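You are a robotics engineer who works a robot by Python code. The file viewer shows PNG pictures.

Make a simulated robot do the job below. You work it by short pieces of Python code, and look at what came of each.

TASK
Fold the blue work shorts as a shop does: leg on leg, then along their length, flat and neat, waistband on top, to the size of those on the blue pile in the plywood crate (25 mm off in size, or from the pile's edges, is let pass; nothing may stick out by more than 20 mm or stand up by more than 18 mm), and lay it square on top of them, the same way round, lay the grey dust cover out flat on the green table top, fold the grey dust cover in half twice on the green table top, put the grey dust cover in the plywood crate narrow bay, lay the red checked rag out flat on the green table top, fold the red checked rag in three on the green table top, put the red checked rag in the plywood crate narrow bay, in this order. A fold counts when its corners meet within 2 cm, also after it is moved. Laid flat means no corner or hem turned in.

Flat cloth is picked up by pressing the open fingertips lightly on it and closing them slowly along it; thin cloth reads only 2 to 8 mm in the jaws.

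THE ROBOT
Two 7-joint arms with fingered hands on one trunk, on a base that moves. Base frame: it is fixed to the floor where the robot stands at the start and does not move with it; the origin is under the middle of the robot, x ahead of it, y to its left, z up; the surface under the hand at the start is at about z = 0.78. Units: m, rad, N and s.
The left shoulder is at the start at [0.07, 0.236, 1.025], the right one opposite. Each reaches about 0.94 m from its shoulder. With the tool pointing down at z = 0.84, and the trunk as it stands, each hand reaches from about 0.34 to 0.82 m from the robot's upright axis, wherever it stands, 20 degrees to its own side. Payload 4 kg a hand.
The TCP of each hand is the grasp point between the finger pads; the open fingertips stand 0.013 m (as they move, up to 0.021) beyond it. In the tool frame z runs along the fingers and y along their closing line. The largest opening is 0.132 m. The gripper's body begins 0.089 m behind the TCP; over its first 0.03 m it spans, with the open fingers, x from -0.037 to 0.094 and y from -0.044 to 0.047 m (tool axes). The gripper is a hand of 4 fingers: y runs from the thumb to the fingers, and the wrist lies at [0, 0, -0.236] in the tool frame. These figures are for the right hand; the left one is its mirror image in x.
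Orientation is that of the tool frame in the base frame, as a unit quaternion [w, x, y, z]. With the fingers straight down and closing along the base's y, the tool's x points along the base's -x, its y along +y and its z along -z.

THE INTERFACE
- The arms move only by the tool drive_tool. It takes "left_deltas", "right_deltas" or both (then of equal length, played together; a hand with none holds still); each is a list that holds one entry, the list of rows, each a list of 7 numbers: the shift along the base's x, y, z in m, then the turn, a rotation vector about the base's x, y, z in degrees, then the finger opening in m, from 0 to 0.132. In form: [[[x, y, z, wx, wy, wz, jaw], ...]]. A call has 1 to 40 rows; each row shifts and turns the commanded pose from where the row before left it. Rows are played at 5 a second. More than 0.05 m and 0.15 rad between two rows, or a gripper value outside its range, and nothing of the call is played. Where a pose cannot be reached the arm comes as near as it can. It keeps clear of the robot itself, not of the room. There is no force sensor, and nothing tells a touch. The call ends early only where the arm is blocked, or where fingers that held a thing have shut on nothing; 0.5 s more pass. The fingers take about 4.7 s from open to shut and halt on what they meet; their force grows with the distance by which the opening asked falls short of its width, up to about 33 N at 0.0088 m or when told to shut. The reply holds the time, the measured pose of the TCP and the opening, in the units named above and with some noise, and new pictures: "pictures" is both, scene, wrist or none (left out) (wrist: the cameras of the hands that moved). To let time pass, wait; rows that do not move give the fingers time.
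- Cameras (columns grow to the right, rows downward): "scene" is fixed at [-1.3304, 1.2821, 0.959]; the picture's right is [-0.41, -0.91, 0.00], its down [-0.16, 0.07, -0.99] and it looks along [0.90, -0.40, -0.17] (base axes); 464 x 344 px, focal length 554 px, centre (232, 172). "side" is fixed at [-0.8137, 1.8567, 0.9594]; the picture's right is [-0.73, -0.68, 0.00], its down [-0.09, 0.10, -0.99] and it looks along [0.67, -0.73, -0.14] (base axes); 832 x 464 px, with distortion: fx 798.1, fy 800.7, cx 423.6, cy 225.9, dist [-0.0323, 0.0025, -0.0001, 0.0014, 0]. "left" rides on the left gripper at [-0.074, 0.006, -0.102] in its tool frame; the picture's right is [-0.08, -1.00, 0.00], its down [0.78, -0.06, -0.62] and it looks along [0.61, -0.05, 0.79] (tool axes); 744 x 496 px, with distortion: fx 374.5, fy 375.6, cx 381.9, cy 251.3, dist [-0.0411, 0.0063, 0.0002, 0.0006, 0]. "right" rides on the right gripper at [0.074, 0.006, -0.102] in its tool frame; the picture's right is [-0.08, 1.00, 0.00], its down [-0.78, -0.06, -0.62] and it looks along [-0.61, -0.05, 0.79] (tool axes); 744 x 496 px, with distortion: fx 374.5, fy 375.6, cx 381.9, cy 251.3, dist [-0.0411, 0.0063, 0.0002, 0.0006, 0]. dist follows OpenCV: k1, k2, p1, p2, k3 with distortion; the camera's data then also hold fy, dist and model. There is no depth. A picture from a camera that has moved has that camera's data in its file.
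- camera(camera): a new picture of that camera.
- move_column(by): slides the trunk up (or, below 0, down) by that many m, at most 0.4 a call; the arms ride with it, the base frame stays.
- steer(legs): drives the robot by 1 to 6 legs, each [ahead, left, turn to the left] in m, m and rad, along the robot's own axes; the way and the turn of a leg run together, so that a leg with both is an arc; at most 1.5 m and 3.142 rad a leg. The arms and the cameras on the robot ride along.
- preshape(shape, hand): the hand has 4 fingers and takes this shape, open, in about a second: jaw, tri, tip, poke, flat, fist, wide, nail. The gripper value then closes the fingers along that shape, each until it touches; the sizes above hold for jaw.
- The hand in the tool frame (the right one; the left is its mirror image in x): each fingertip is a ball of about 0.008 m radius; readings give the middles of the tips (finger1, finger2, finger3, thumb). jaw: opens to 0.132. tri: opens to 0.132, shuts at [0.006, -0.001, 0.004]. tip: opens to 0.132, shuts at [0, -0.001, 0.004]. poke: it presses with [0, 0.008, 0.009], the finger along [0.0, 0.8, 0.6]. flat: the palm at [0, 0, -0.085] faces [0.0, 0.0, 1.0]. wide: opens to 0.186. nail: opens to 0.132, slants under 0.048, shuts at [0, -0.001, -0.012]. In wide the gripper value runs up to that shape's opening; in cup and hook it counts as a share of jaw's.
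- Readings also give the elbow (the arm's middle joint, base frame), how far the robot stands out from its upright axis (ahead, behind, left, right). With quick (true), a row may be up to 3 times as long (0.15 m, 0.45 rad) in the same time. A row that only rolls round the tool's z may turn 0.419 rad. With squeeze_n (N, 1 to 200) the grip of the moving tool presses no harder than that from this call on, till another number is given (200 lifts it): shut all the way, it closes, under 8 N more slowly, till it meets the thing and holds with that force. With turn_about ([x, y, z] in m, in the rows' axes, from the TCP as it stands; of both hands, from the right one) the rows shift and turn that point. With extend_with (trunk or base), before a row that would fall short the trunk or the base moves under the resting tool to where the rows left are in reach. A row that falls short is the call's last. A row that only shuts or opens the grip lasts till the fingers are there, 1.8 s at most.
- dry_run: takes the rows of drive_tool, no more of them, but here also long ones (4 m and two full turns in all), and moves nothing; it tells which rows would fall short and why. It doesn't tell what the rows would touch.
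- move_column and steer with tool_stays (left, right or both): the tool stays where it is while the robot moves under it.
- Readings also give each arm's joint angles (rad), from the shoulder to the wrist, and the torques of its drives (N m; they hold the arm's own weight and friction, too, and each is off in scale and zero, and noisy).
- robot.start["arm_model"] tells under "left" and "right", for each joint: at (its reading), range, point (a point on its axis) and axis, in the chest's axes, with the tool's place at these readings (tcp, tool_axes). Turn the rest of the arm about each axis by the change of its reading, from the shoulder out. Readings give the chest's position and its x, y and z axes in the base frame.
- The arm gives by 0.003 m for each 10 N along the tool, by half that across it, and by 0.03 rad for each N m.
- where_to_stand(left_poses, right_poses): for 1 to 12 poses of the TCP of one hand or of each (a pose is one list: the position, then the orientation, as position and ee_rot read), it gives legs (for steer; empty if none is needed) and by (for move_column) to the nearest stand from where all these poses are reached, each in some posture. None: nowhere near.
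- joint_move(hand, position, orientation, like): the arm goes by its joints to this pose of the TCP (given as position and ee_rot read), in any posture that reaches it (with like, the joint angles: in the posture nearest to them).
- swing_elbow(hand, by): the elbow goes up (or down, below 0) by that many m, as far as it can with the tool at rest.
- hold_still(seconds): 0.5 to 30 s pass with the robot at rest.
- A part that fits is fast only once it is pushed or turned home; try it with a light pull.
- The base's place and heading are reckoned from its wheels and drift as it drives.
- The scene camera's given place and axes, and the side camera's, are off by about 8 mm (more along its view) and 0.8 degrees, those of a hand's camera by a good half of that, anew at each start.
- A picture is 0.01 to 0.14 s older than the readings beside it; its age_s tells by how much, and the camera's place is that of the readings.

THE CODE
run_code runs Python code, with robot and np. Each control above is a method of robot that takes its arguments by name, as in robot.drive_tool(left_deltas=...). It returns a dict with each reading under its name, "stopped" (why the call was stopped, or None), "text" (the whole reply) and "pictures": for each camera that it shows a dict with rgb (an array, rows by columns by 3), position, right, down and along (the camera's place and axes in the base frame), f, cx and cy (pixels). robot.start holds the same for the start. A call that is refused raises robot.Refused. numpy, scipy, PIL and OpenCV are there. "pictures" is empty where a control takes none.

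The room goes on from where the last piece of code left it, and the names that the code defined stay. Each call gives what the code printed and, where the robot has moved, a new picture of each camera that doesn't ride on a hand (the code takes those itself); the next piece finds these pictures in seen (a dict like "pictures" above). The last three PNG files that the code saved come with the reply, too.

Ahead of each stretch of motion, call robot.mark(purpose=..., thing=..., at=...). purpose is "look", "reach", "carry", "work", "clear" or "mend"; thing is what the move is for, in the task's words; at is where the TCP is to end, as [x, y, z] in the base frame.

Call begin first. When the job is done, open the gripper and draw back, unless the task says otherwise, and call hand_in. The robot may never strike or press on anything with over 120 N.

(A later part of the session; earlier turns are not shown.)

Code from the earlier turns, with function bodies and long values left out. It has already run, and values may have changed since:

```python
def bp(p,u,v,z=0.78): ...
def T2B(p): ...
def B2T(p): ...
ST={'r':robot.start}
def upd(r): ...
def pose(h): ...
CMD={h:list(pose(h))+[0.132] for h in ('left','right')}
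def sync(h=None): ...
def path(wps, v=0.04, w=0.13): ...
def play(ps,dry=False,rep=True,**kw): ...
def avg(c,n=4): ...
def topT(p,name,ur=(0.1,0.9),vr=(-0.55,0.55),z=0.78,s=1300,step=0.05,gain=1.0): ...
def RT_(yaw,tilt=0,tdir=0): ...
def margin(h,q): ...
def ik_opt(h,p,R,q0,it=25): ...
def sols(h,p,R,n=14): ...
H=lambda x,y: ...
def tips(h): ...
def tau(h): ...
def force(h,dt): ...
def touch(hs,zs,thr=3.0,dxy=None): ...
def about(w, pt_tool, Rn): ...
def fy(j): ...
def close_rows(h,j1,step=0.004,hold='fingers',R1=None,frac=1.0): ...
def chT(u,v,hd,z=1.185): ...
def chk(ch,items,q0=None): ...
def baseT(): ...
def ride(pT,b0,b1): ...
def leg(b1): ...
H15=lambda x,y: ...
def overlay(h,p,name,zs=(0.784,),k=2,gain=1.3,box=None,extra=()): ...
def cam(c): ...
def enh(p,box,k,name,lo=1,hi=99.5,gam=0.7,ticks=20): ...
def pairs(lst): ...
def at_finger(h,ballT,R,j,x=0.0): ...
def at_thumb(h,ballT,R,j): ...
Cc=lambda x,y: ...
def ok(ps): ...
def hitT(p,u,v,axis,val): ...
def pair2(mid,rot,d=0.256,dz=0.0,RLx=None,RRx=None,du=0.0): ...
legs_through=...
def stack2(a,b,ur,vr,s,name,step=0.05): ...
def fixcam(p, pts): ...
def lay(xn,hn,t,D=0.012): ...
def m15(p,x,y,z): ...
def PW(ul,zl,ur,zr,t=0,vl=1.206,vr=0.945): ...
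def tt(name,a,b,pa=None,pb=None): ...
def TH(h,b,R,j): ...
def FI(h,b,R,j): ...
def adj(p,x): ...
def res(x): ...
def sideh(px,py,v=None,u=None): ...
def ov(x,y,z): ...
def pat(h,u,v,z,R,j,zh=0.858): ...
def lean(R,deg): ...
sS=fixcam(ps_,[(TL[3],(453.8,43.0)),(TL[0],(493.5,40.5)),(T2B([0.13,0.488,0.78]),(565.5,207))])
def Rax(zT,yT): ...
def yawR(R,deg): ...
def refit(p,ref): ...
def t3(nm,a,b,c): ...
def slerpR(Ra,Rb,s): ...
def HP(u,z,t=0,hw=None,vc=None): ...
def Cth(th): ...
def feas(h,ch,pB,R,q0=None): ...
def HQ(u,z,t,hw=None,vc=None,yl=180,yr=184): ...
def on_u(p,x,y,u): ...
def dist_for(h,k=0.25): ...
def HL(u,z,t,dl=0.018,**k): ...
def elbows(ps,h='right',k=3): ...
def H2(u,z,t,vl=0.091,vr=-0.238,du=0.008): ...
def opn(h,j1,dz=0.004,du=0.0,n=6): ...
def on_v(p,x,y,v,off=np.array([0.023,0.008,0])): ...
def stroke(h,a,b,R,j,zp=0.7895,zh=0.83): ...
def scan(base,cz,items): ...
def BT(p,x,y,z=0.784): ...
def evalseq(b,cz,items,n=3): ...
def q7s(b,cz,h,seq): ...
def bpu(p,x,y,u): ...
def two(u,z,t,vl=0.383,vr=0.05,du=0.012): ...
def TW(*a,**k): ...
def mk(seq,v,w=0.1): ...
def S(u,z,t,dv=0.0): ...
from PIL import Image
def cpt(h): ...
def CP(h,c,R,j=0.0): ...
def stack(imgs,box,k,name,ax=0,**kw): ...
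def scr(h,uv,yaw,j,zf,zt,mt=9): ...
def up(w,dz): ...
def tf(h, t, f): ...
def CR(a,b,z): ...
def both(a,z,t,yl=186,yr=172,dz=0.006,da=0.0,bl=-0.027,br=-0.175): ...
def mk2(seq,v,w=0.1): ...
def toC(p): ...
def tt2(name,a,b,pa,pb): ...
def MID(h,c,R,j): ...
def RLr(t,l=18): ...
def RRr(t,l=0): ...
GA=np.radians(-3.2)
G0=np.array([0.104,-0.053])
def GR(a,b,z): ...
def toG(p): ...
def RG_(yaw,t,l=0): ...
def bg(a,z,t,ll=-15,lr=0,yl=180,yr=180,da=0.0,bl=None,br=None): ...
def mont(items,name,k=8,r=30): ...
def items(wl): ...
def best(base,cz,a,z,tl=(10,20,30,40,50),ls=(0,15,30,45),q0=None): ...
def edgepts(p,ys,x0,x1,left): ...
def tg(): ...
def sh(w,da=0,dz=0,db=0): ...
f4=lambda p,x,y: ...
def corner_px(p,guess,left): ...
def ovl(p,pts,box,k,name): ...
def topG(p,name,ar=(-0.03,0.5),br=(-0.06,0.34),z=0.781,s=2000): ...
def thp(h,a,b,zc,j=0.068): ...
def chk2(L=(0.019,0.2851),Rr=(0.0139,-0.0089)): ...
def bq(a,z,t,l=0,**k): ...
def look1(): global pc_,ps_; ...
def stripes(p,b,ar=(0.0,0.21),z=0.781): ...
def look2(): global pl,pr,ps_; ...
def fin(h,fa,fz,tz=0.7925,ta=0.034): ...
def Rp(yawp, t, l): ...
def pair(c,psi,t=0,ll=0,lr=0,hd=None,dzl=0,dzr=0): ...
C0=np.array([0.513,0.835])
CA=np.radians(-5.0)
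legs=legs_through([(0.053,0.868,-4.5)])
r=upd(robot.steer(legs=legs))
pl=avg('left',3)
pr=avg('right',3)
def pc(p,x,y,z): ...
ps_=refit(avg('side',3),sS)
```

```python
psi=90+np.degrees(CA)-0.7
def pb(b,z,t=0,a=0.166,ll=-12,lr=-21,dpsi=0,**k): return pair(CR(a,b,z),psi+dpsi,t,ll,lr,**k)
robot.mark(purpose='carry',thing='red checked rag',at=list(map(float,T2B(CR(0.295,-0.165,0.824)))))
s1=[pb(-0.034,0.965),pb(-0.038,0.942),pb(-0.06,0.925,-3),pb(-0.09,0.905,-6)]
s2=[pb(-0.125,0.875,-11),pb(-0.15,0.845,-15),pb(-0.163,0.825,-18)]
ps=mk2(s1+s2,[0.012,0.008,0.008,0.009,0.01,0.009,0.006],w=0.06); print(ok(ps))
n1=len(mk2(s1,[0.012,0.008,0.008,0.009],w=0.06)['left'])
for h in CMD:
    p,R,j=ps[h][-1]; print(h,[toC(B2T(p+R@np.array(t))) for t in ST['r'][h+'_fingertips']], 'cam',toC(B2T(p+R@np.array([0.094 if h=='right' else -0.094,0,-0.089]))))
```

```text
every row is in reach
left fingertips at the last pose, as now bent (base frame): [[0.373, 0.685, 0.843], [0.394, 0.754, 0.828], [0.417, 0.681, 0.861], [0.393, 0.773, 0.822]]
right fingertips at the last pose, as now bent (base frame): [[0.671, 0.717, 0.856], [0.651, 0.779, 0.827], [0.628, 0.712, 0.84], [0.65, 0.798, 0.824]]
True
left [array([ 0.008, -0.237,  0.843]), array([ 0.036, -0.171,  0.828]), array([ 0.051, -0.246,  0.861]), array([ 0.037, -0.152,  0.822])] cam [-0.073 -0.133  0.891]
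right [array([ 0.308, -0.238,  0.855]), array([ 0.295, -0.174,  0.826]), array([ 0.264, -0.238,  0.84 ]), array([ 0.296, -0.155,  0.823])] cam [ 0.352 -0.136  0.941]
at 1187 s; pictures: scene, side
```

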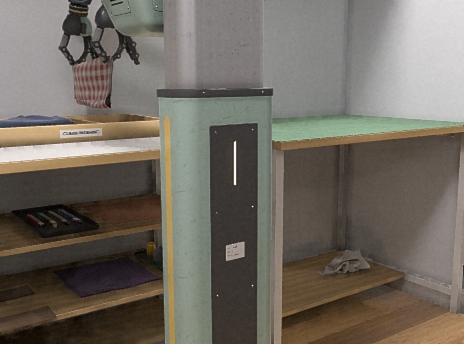

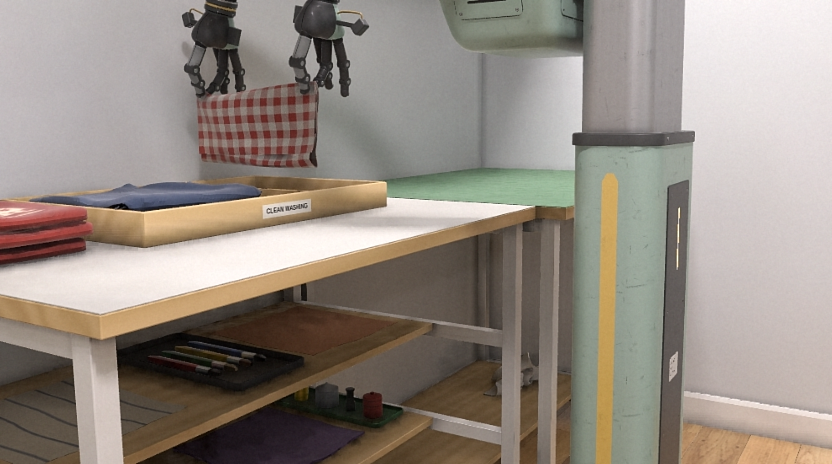

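```python
play({h:ps[h][:n1] for h in ps},rep=False); rest={h:ps[h][n1:] for h in ps}
def tc():
    for h in CMD: print(h,[toC(B2T(t)).tolist() for t in tips(h)],ST['r'][h+'_gripper_width'])
tc()
pl=avg('left',3); pr=avg('right',3)
Image.fromarray(np.concatenate([pl['rgb'],pr['rgb']],1)).save('c.png')
ps_=refit(avg('side',3),sS); enh(ps_,(170,80,400,230),5,'b.png',gam=0.9)
```

```text
left [[0.011, -0.167, 0.907], [0.036, -0.098, 0.906], [0.054, -0.178, 0.923], [0.037, -0.079, 0.905]] 0.0079
right [[0.313, -0.169, 0.92], [0.295, -0.101, 0.904], [0.269, -0.169, 0.904], [0.295, -0.083, 0.906]] 0.0047
at 1190 s; pictures: scene, side, c.png, b.png
```

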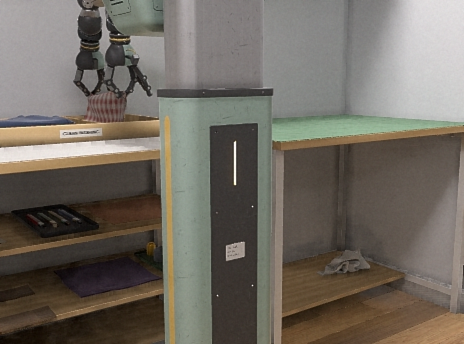

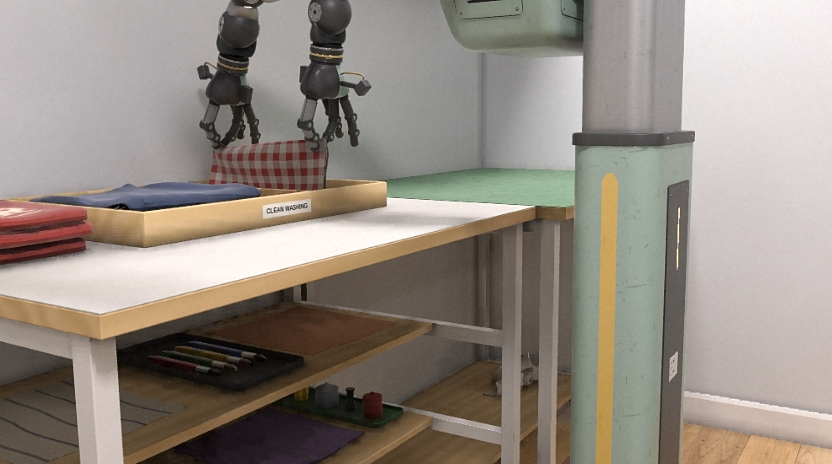

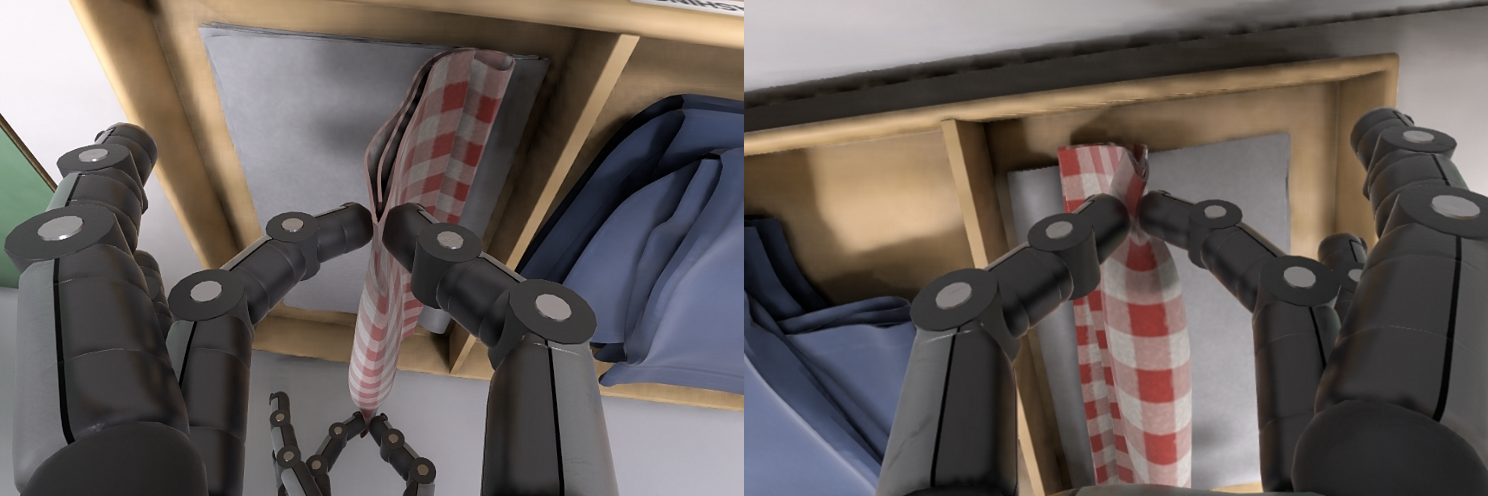

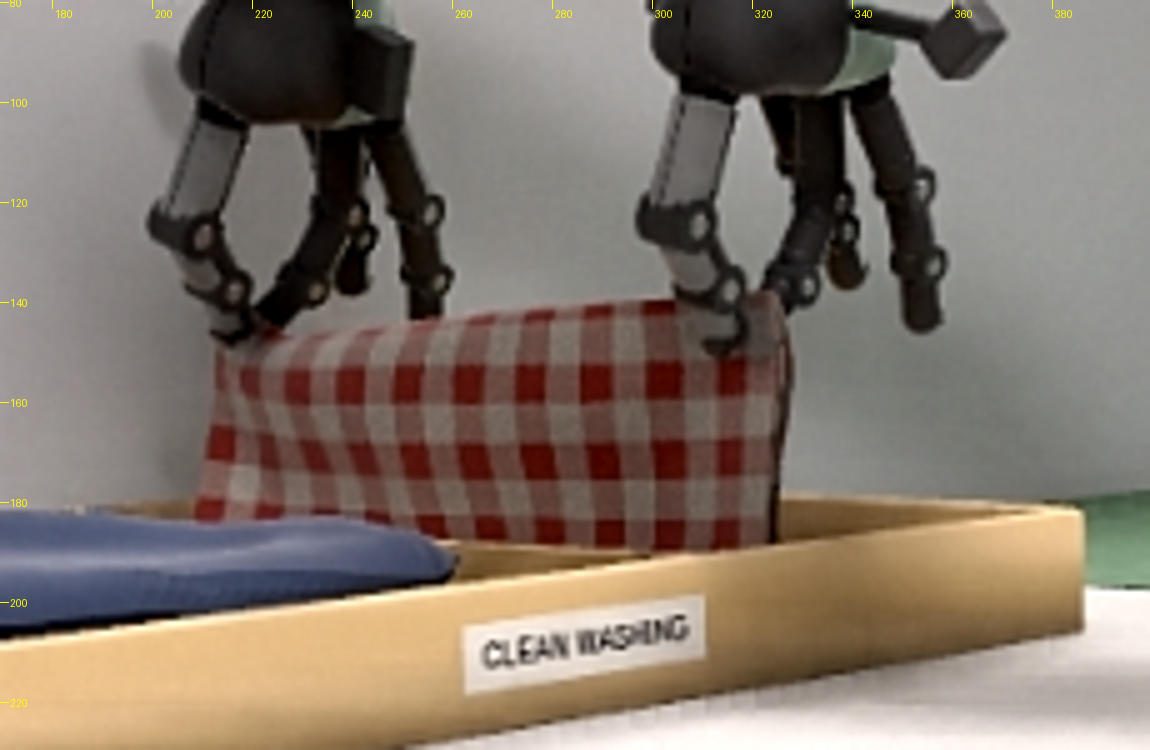

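```python
print('near',pc(pl,516,58,0.80),'far',pc(pr,315,146,0.80),'cover farL',pc(pr,264,170,0.793),'R wall foot',pc(pr,592,82,0.787),'cover farR',pc(pr,545,134,0.793),'L: cover nearR',pc(pl,199,28,0.793),'nearL',pc(pl,548,57,0.793))
s2=[pb(-0.128,0.877,-11,dpsi=-0.7),pb(-0.157,0.847,-15,dpsi=-1.4),pb(-0.173,0.828,-18,dpsi=-2)]
ps=mk2(s2,[0.01,0.009,0.006],w=0.06); print(ok(ps))
play(ps,rep=False); tc()
pl=avg('left',3); pr=avg('right',3)
Image.fromarray(np.concatenate([pl['rgb'],pr['rgb']],1)).save('c.png')
```

```text
near [ 0.015 -0.035  0.8  ] far [ 0.321 -0.062  0.8  ] cover farL [ 0.311 -0.028  0.793] R wall foot [ 0.339 -0.24   0.787] cover farR [ 0.311 -0.206  0.793] L: cover nearR [ 0.016 -0.197  0.793] nearL [ 0.015 -0.019  0.793]
every row is in reach
left fingertips at the last pose, as now bent (base frame): [[0.371, 0.68, 0.846], [0.394, 0.749, 0.831], [0.415, 0.674, 0.864], [0.394, 0.767, 0.826]]
right fingertips at the last pose, as now bent (base frame): [[0.67, 0.702, 0.859], [0.653, 0.764, 0.83], [0.627, 0.698, 0.843], [0.653, 0.782, 0.828]]
True
left [[0.004, -0.241, 0.845], [0.034, -0.176, 0.83], [0.047, -0.252, 0.864], [0.037, -0.157, 0.826]] 0.0077
right [[0.305, -0.252, 0.858], [0.294, -0.188, 0.83], [0.262, -0.251, 0.842], [0.297, -0.17, 0.828]] 0.0043
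at 1194 s; pictures: scene, side, c.png
```

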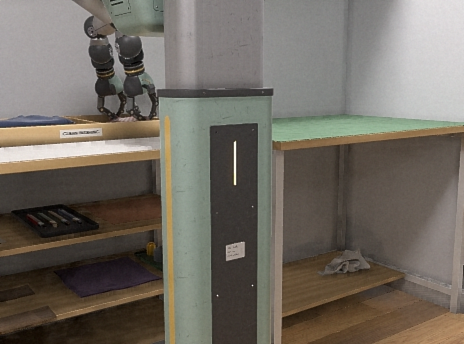

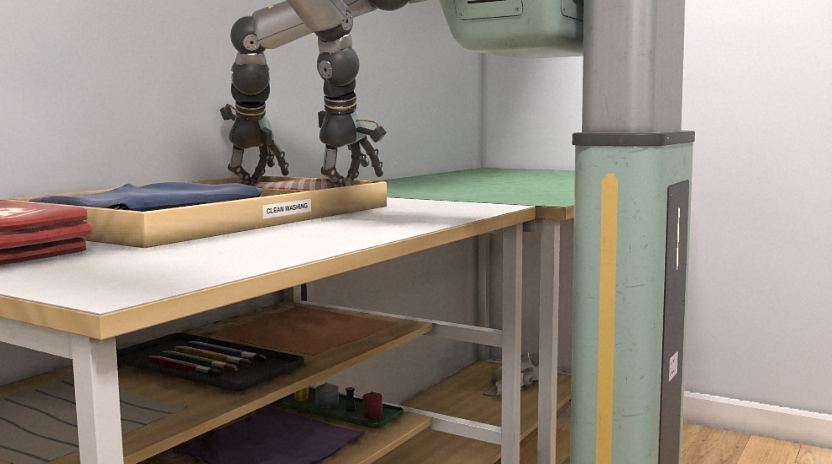

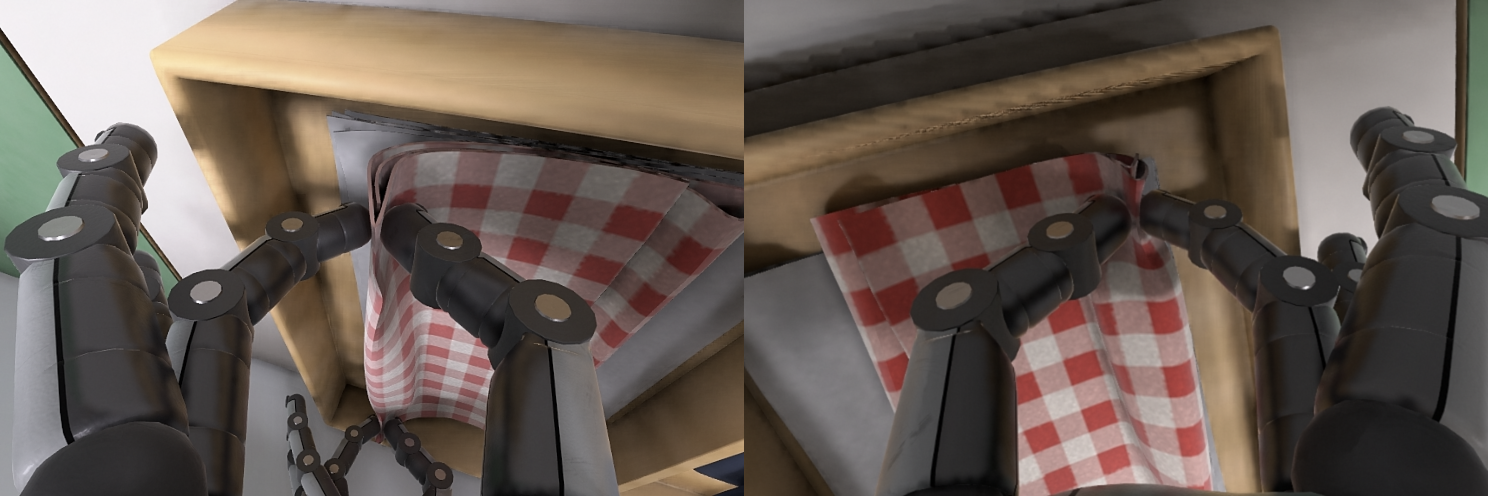

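```python
robot.mark(purpose='clear',thing='red checked rag',at=list(map(float,T2B(CR(0.29,-0.14,0.86)))))
ps={}
dB=T2B(CR(0,1,0))-T2B(CR(0,0,0)); dAc=T2B(CR(1,0,0))-T2B(CR(0,0,0))
def shc(w,da=0,db=0,dz=0,j=None): return (w[0]+da*dAc+db*dB+np.array([0,0,dz]),w[1],w[2] if j is None else j)
for h in CMD:
    CMD[h][2]=0.004
    rows=close_rows(h,0.034,0.005,hold='thumb'); n=len(rows)
    rows=[shc(w,0,0,0.008*max(0,i-1)/(n-2)) for i,w in enumerate(rows)]
    w=rows[-1]; rows+=[shc(w,0,0.001,0.008),shc(w,0,0.004,0.018),shc(w,0,0.012,0.026),shc(w,0,0.022,0.028),shc(w,0,0.03,0.028)]
    ps[h]=rows
play(ps,rep=False); tc()
pl=avg('left',4); pr=avg('right',4)
Image.fromarray(np.concatenate([pl['rgb'],pr['rgb']],1)).save('c.png')
```

```text
left [[-0.002, -0.242, 0.905], [0.031, -0.176, 0.874], [0.042, -0.245, 0.917], [0.037, -0.127, 0.86]] 0.0331
right [[0.295, -0.254, 0.917], [0.29, -0.187, 0.875], [0.251, -0.254, 0.904], [0.298, -0.137, 0.861]] 0.0329
at 1197 s; pictures: scene, side, c.png
```

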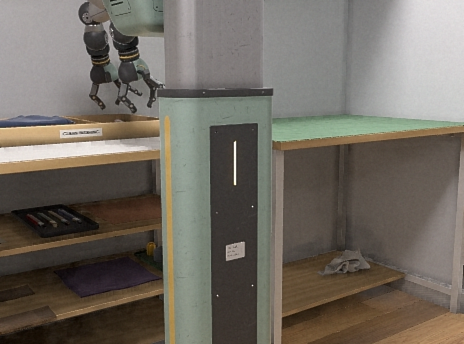

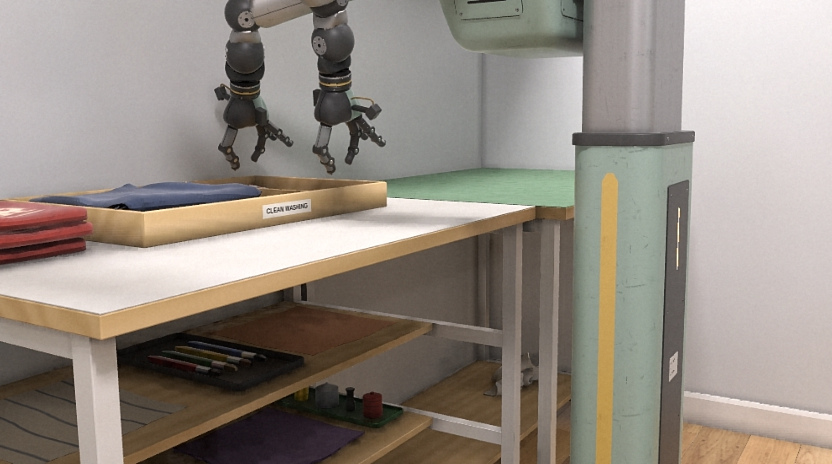

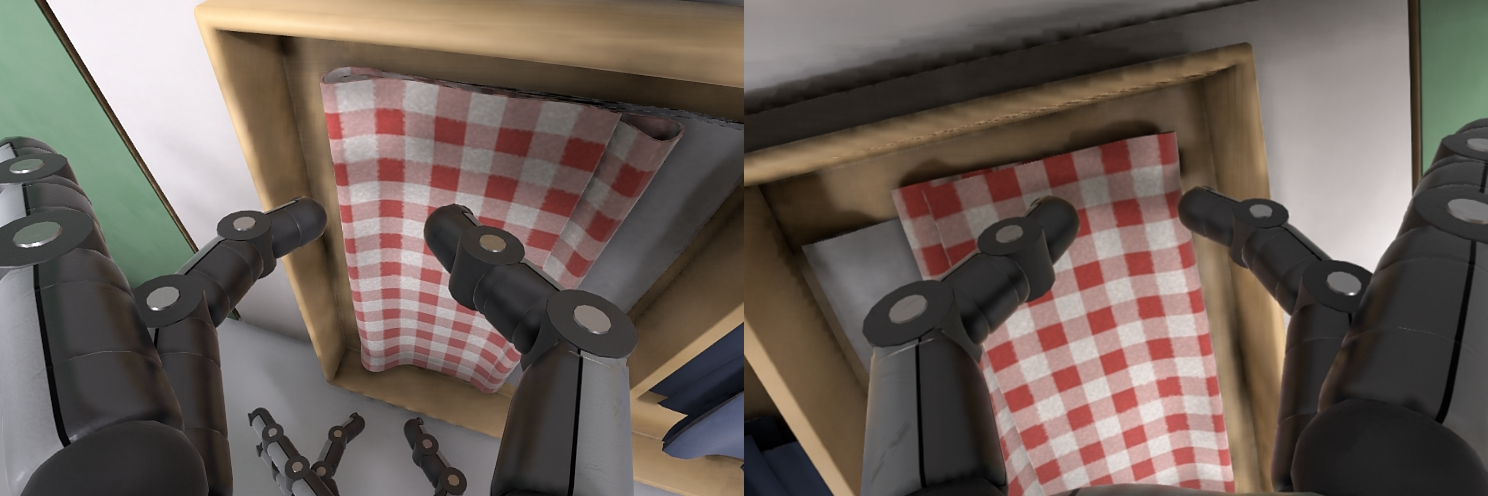

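```python
pl=avg('left',8); pr=avg('right',8)
enh(pl,(300,40,700,200),4,'a.png',gam=0.6); enh(pr,(130,110,460,260),4,'b.png',gam=0.6)
enh(pl,(340,330,540,410),6,'c.png',gam=0.7)
for z in (0.795,0.80,0.805):
    print(z,'near: top corner',pc(pl,622,112,z),'fold1',pc(pl,684,126,z),'fold2',pc(pl,321,78,z),'| far: top corner',pc(pr,174,181,z),'fold1',pc(pr,149,188,z),'fold2',pc(pr,431,132,z))
```

```text
0.795 near: top corner [ 0.017 -0.075  0.795] fold1 [ 0.019 -0.052  0.795] fold2 [ 0.018 -0.203  0.795] | far: top corner [ 0.322 -0.085  0.795] fold1 [ 0.322 -0.073  0.795] fold2 [ 0.314 -0.216  0.795]
0.8 near: top corner [ 0.015 -0.076  0.8  ] fold1 [ 0.017 -0.054  0.8  ] fold2 [ 0.015 -0.201  0.8  ] | far: top corner [ 0.322 -0.086  0.8  ] fold1 [ 0.322 -0.075  0.8  ] fold2 [ 0.314 -0.214  0.8  ]
0.805 near: top corner [ 0.012 -0.078  0.805] fold1 [ 0.014 -0.056  0.805] fold2 [ 0.013 -0.198  0.805] | far: top corner [ 0.322 -0.088  0.805] fold1 [ 0.322 -0.077  0.805] fold2 [ 0.314 -0.212  0.805]
at 1197 s; pictures: a.png, b.png, c.png
```

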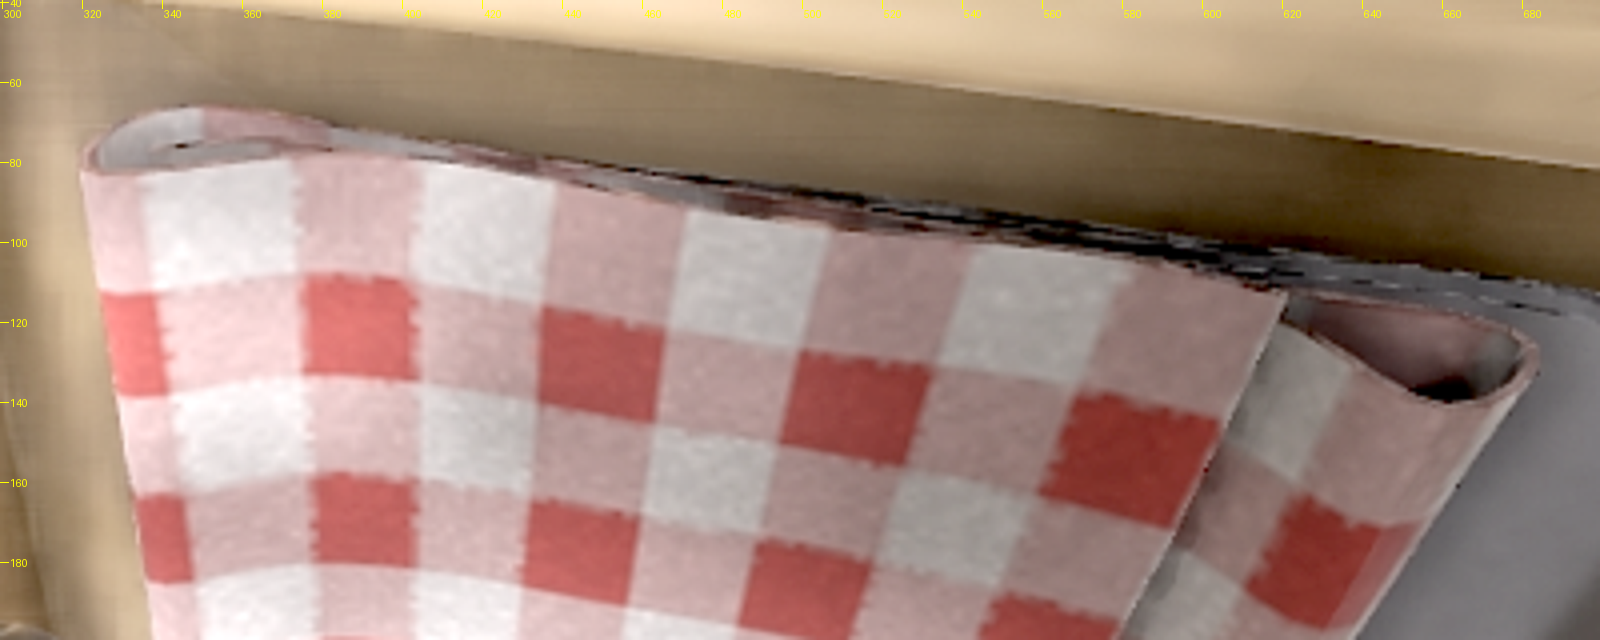

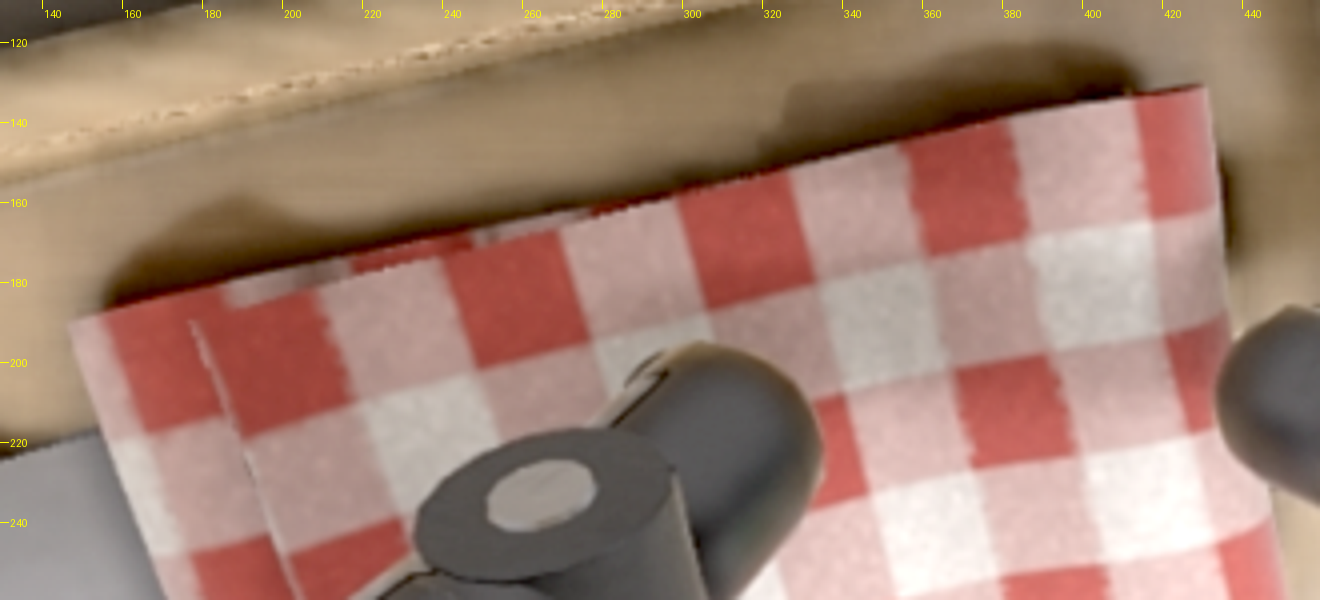

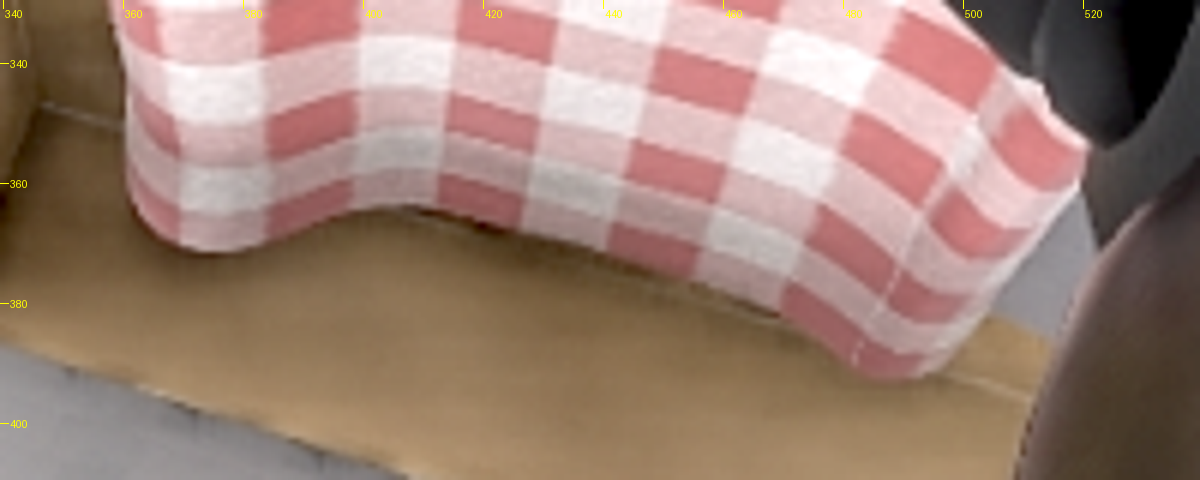

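```python
robot.mark(purpose='mend',thing='red checked rag',at=list(map(float,shc(CMD['left'],0,0.02,-0.055)[0])))
e={'left':[shc(CMD['left'],0.003,0.001,-0.03),shc(CMD['left'],0.005,0.001,-0.047)],'right':[shc(CMD['right'],-0.002,-0.002,-0.03),shc(CMD['right'],-0.002,-0.002,-0.048)]}
ps=path(e,v=[0.012,0.007]); print(ok(ps)); play(ps,rep=False); tc()
t0={h:tau(h) for h in CMD}; act=['left','right']
for i in range(5):
    if not act: break
    play({h:[shc(CMD[h],0,0,-0.0028)] for h in act},rep=False)
    for h in list(act):
        F=force(h,tau(h)-t0[h]); err=pose(h)[0][2]-CMD[h][0][2]
        print(h,np.round(F,1),'err',round(err,4),'thumb z',round(tips(h)[3][2],4),ST['r'][h+'_gripper_width'])
        if F[2]>2.8: act.remove(h)
pl=avg('left',3); pr=avg('right',3)
Image.fromarray(np.concatenate([pl['rgb'],pr['rgb']],1)).save('c.png')
```

```text
every row is in reach
left fingertips at the last pose, as now bent (base frame): [[0.37, 0.68, 0.858], [0.396, 0.749, 0.828], [0.414, 0.682, 0.871], [0.396, 0.798, 0.813]]
right fingertips at the last pose, as now bent (base frame): [[0.659, 0.698, 0.869], [0.646, 0.763, 0.827], [0.615, 0.692, 0.856], [0.649, 0.813, 0.813]]
True
left [[0.003, -0.241, 0.858], [0.037, -0.175, 0.827], [0.048, -0.244, 0.87], [0.042, -0.126, 0.813]] 0.0331
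right [[0.293, -0.255, 0.869], [0.287, -0.188, 0.826], [0.249, -0.256, 0.855], [0.295, -0.139, 0.812]] 0.0329
left [-0.8  1.9  1.5] err -0.0006 thumb z 0.8099 0.0331
right [ 0.   0.2 -0.2] err 0.0005 thumb z 0.81 0.0329
left [-0.1  1.3  1.5] err 0.0 thumb z 0.8077 0.0331
right [-0.2 -0.1  0.2] err -0.0001 thumb z 0.8066 0.0329
left [-0.8  1.9  1.7] err -0.0001 thumb z 0.8048 0.0331
right [-0.   0.3  0. ] err 0.0005 thumb z 0.8044 0.0329
left [-0.2  1.8  1.9] err 0.0003 thumb z 0.8024 0.0331
right [0.4 0.6 1.7] err 0.001 thumb z 0.8026 0.0331
left [-0.8  2.9  5.7] err 0.0015 thumb z 0.8016 0.0335
right [0.1 0.9 4.4] err 0.0031 thumb z 0.803 0.0333
at 1202 s; pictures: scene, side, c.png
```

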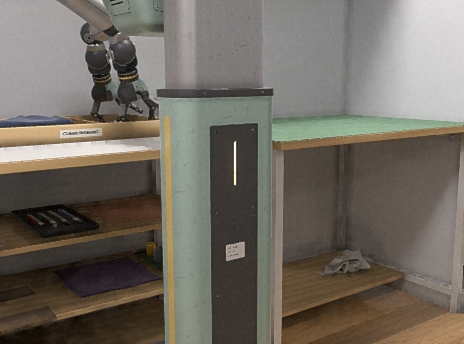

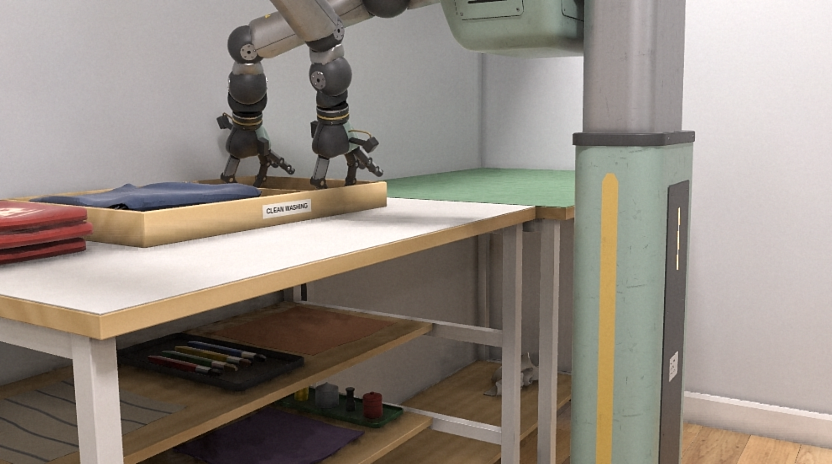

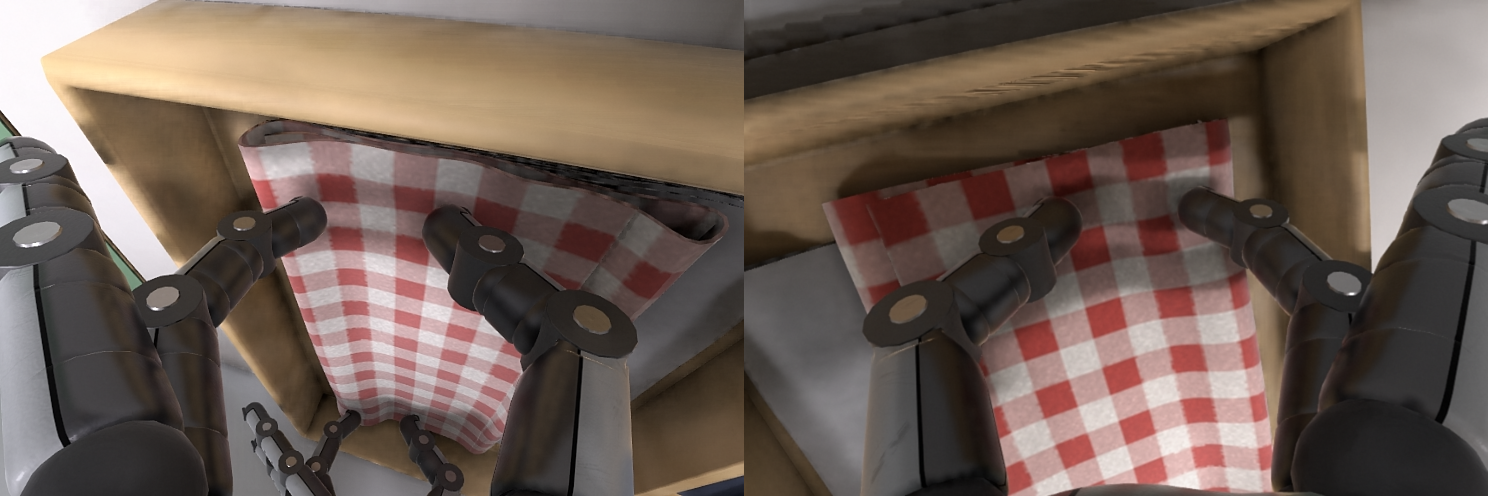

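```python
def look3():
    global pl,pr
    pl=avg('left',5); pr=avg('right',5)
    enh(pl,(220,100,744,300),3,'a.png',gam=0.6); enh(pr,(60,100,520,280),3,'b.png',gam=0.6)
e={'left':[shc(CMD['left'],0,0.012,0.0008)],'right':[shc(CMD['right'],0,0.007,0.001)]}
play(path(e,v=0.002),rep=False); tc(); look3()
```

```text
left [[0.003, -0.229, 0.846], [0.036, -0.164, 0.815], [0.047, -0.232, 0.858], [0.042, -0.115, 0.802]] 0.0337
right [[0.294, -0.25, 0.858], [0.288, -0.183, 0.816], [0.25, -0.25, 0.845], [0.296, -0.135, 0.803]] 0.0337
at 1204 s; pictures: scene, side, a.png, b.png
```

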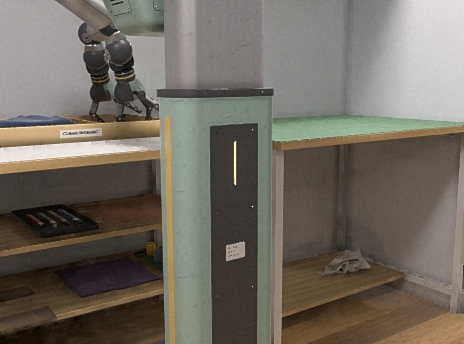

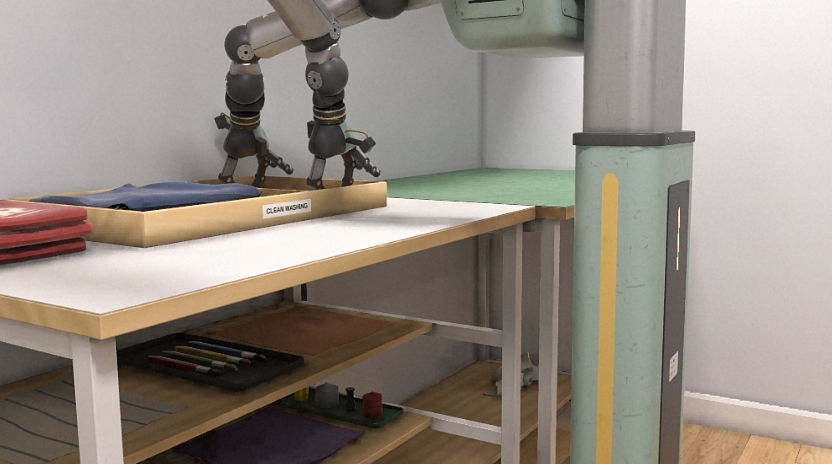

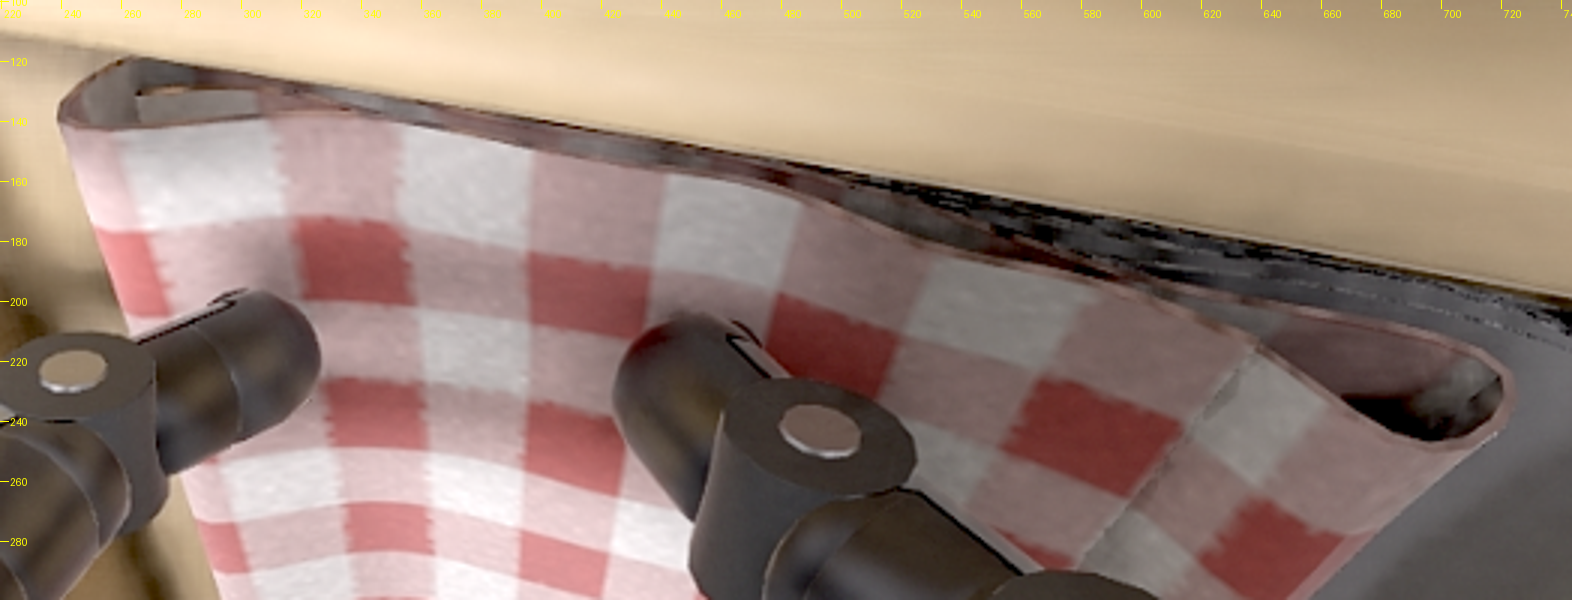

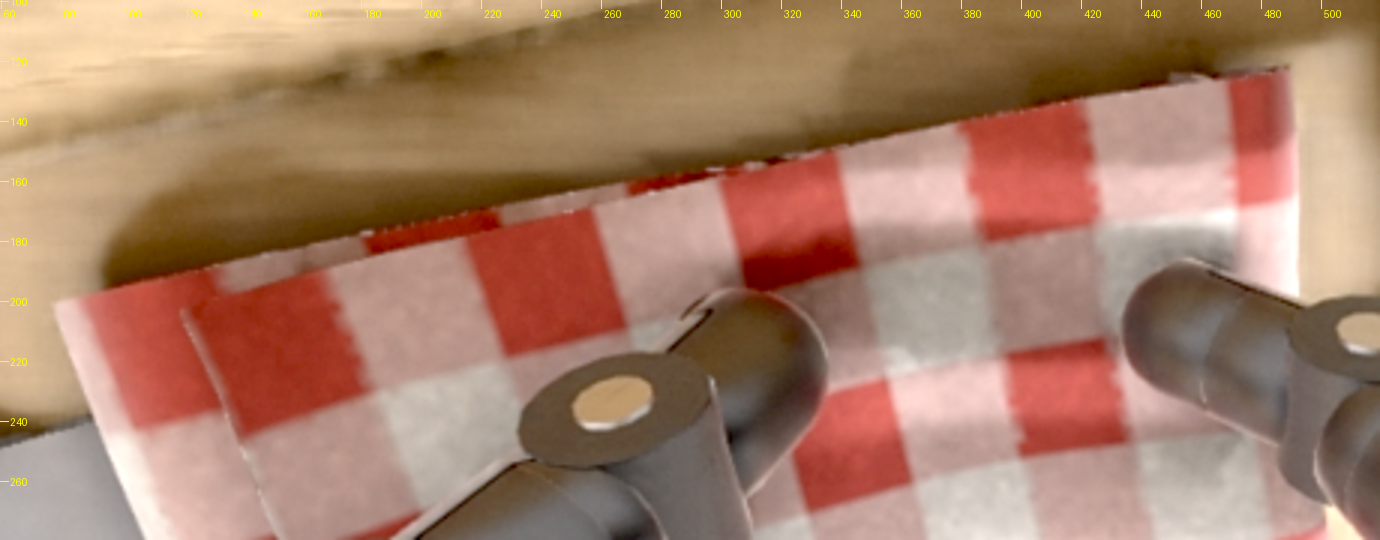

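```python
pl=avg('left',6); pr=avg('right',6)
a=[]
for p in (pl,pr):
    enh(p,(0,0,744,496),1,'_t.png',gam=0.65,ticks=50); a.append(np.array(Image.open('_t.png')))
import os; os.remove('_t.png'); Image.fromarray(np.hstack(a)).save('c.png')
def topC(p,name,ar=(-0.02,0.36),br=(-0.26,0.02),z=0.793,s=2500,gam=0.7):
    global G0,GA
    g=(G0,GA); G0,GA=C0,CA
    q=dict(p); q['rgb']=((np.clip(p['rgb']/np.percentile(p['rgb'],99),0,1))**gam*255).astype(np.uint8)
    try: return topG(q,name,ar,br,z,s)
    finally: G0,GA=g
Image.fromarray(np.hstack([topC(pl,None),topC(pr,None)])).save('a.png')
```

```text
at 1204 s; pictures: c.png, a.png
```

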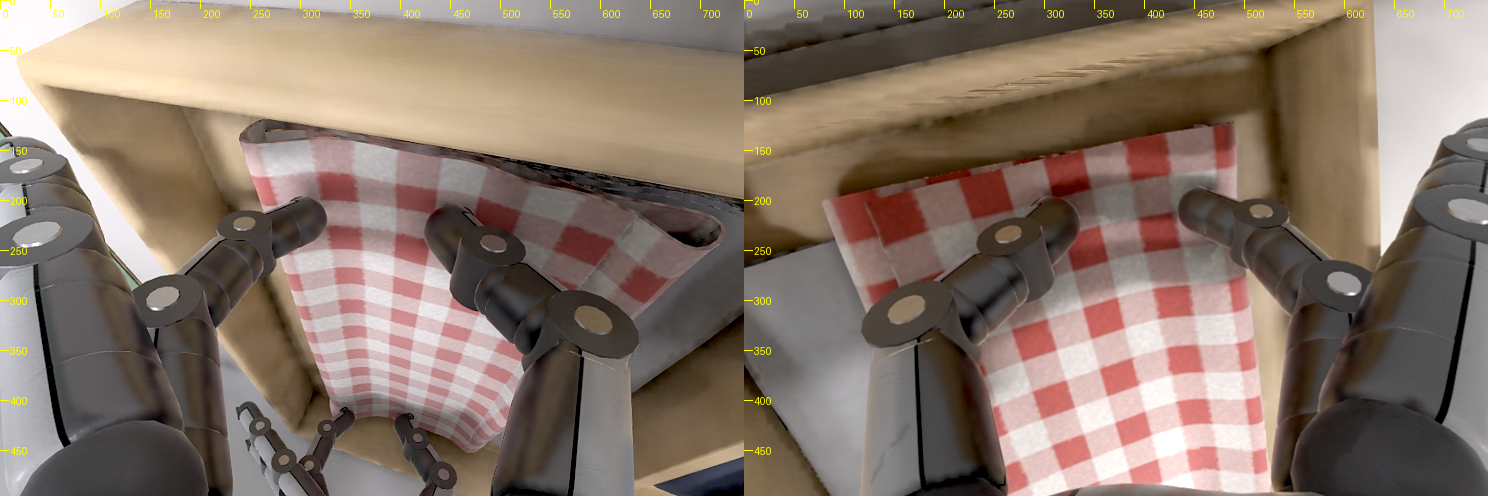

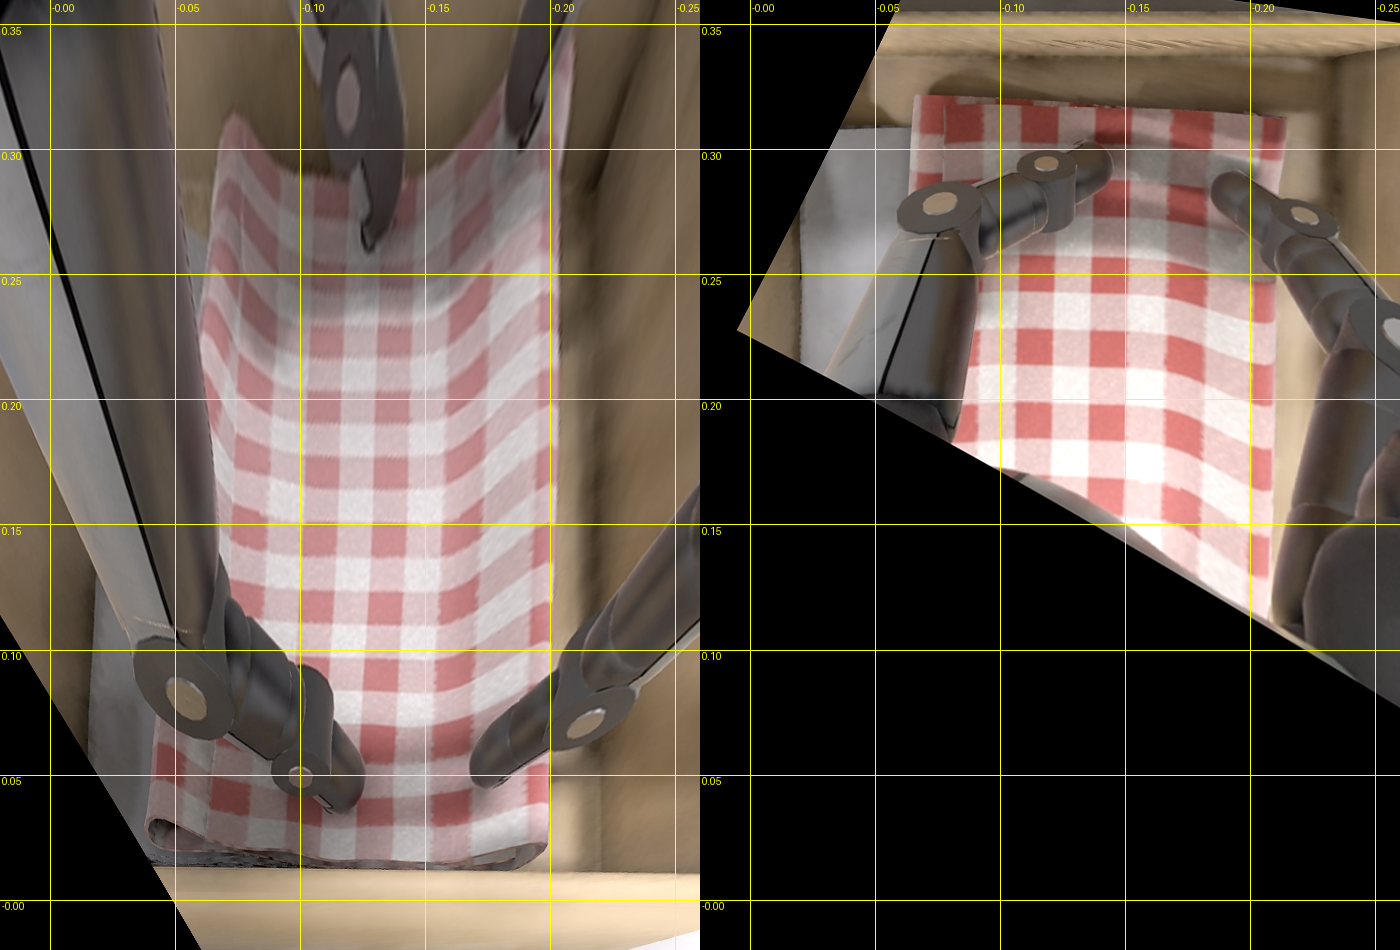

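```python
print({h:(round(CMD[h][0][2],4),round(pose(h)[0][2],4)) for h in CMD})
e={'left':[shc(CMD['left'],0,0.001,0.002),shc(CMD['left'],0,0.012,0.0028)],'right':[shc(CMD['right'],0,0.001,0.0022),shc(CMD['right'],0,0.008,0.003)]}
play(path(e,v=0.0022),rep=False); tc(); look3()
print({h:(round(CMD[h][0][2],4),round(pose(h)[0][2],4),round(tips(h)[3][2],4)) for h in CMD})
```

```text
{'left': (np.float64(0.8114), np.float64(0.8124)), 'right': (np.float64(0.8105), np.float64(0.8127))}
left [[0.003, -0.217, 0.848], [0.037, -0.151, 0.817], [0.048, -0.22, 0.86], [0.043, -0.102, 0.802]] 0.0331
right [[0.294, -0.24, 0.86], [0.289, -0.173, 0.817], [0.25, -0.241, 0.846], [0.297, -0.124, 0.803]] 0.034
{'left': (np.float64(0.8142), np.float64(0.8141), np.float64(0.8024)), 'right': (np.float64(0.8135), np.float64(0.8141), np.float64(0.8026))}
at 1206 s; pictures: scene, side, a.png, b.png
```

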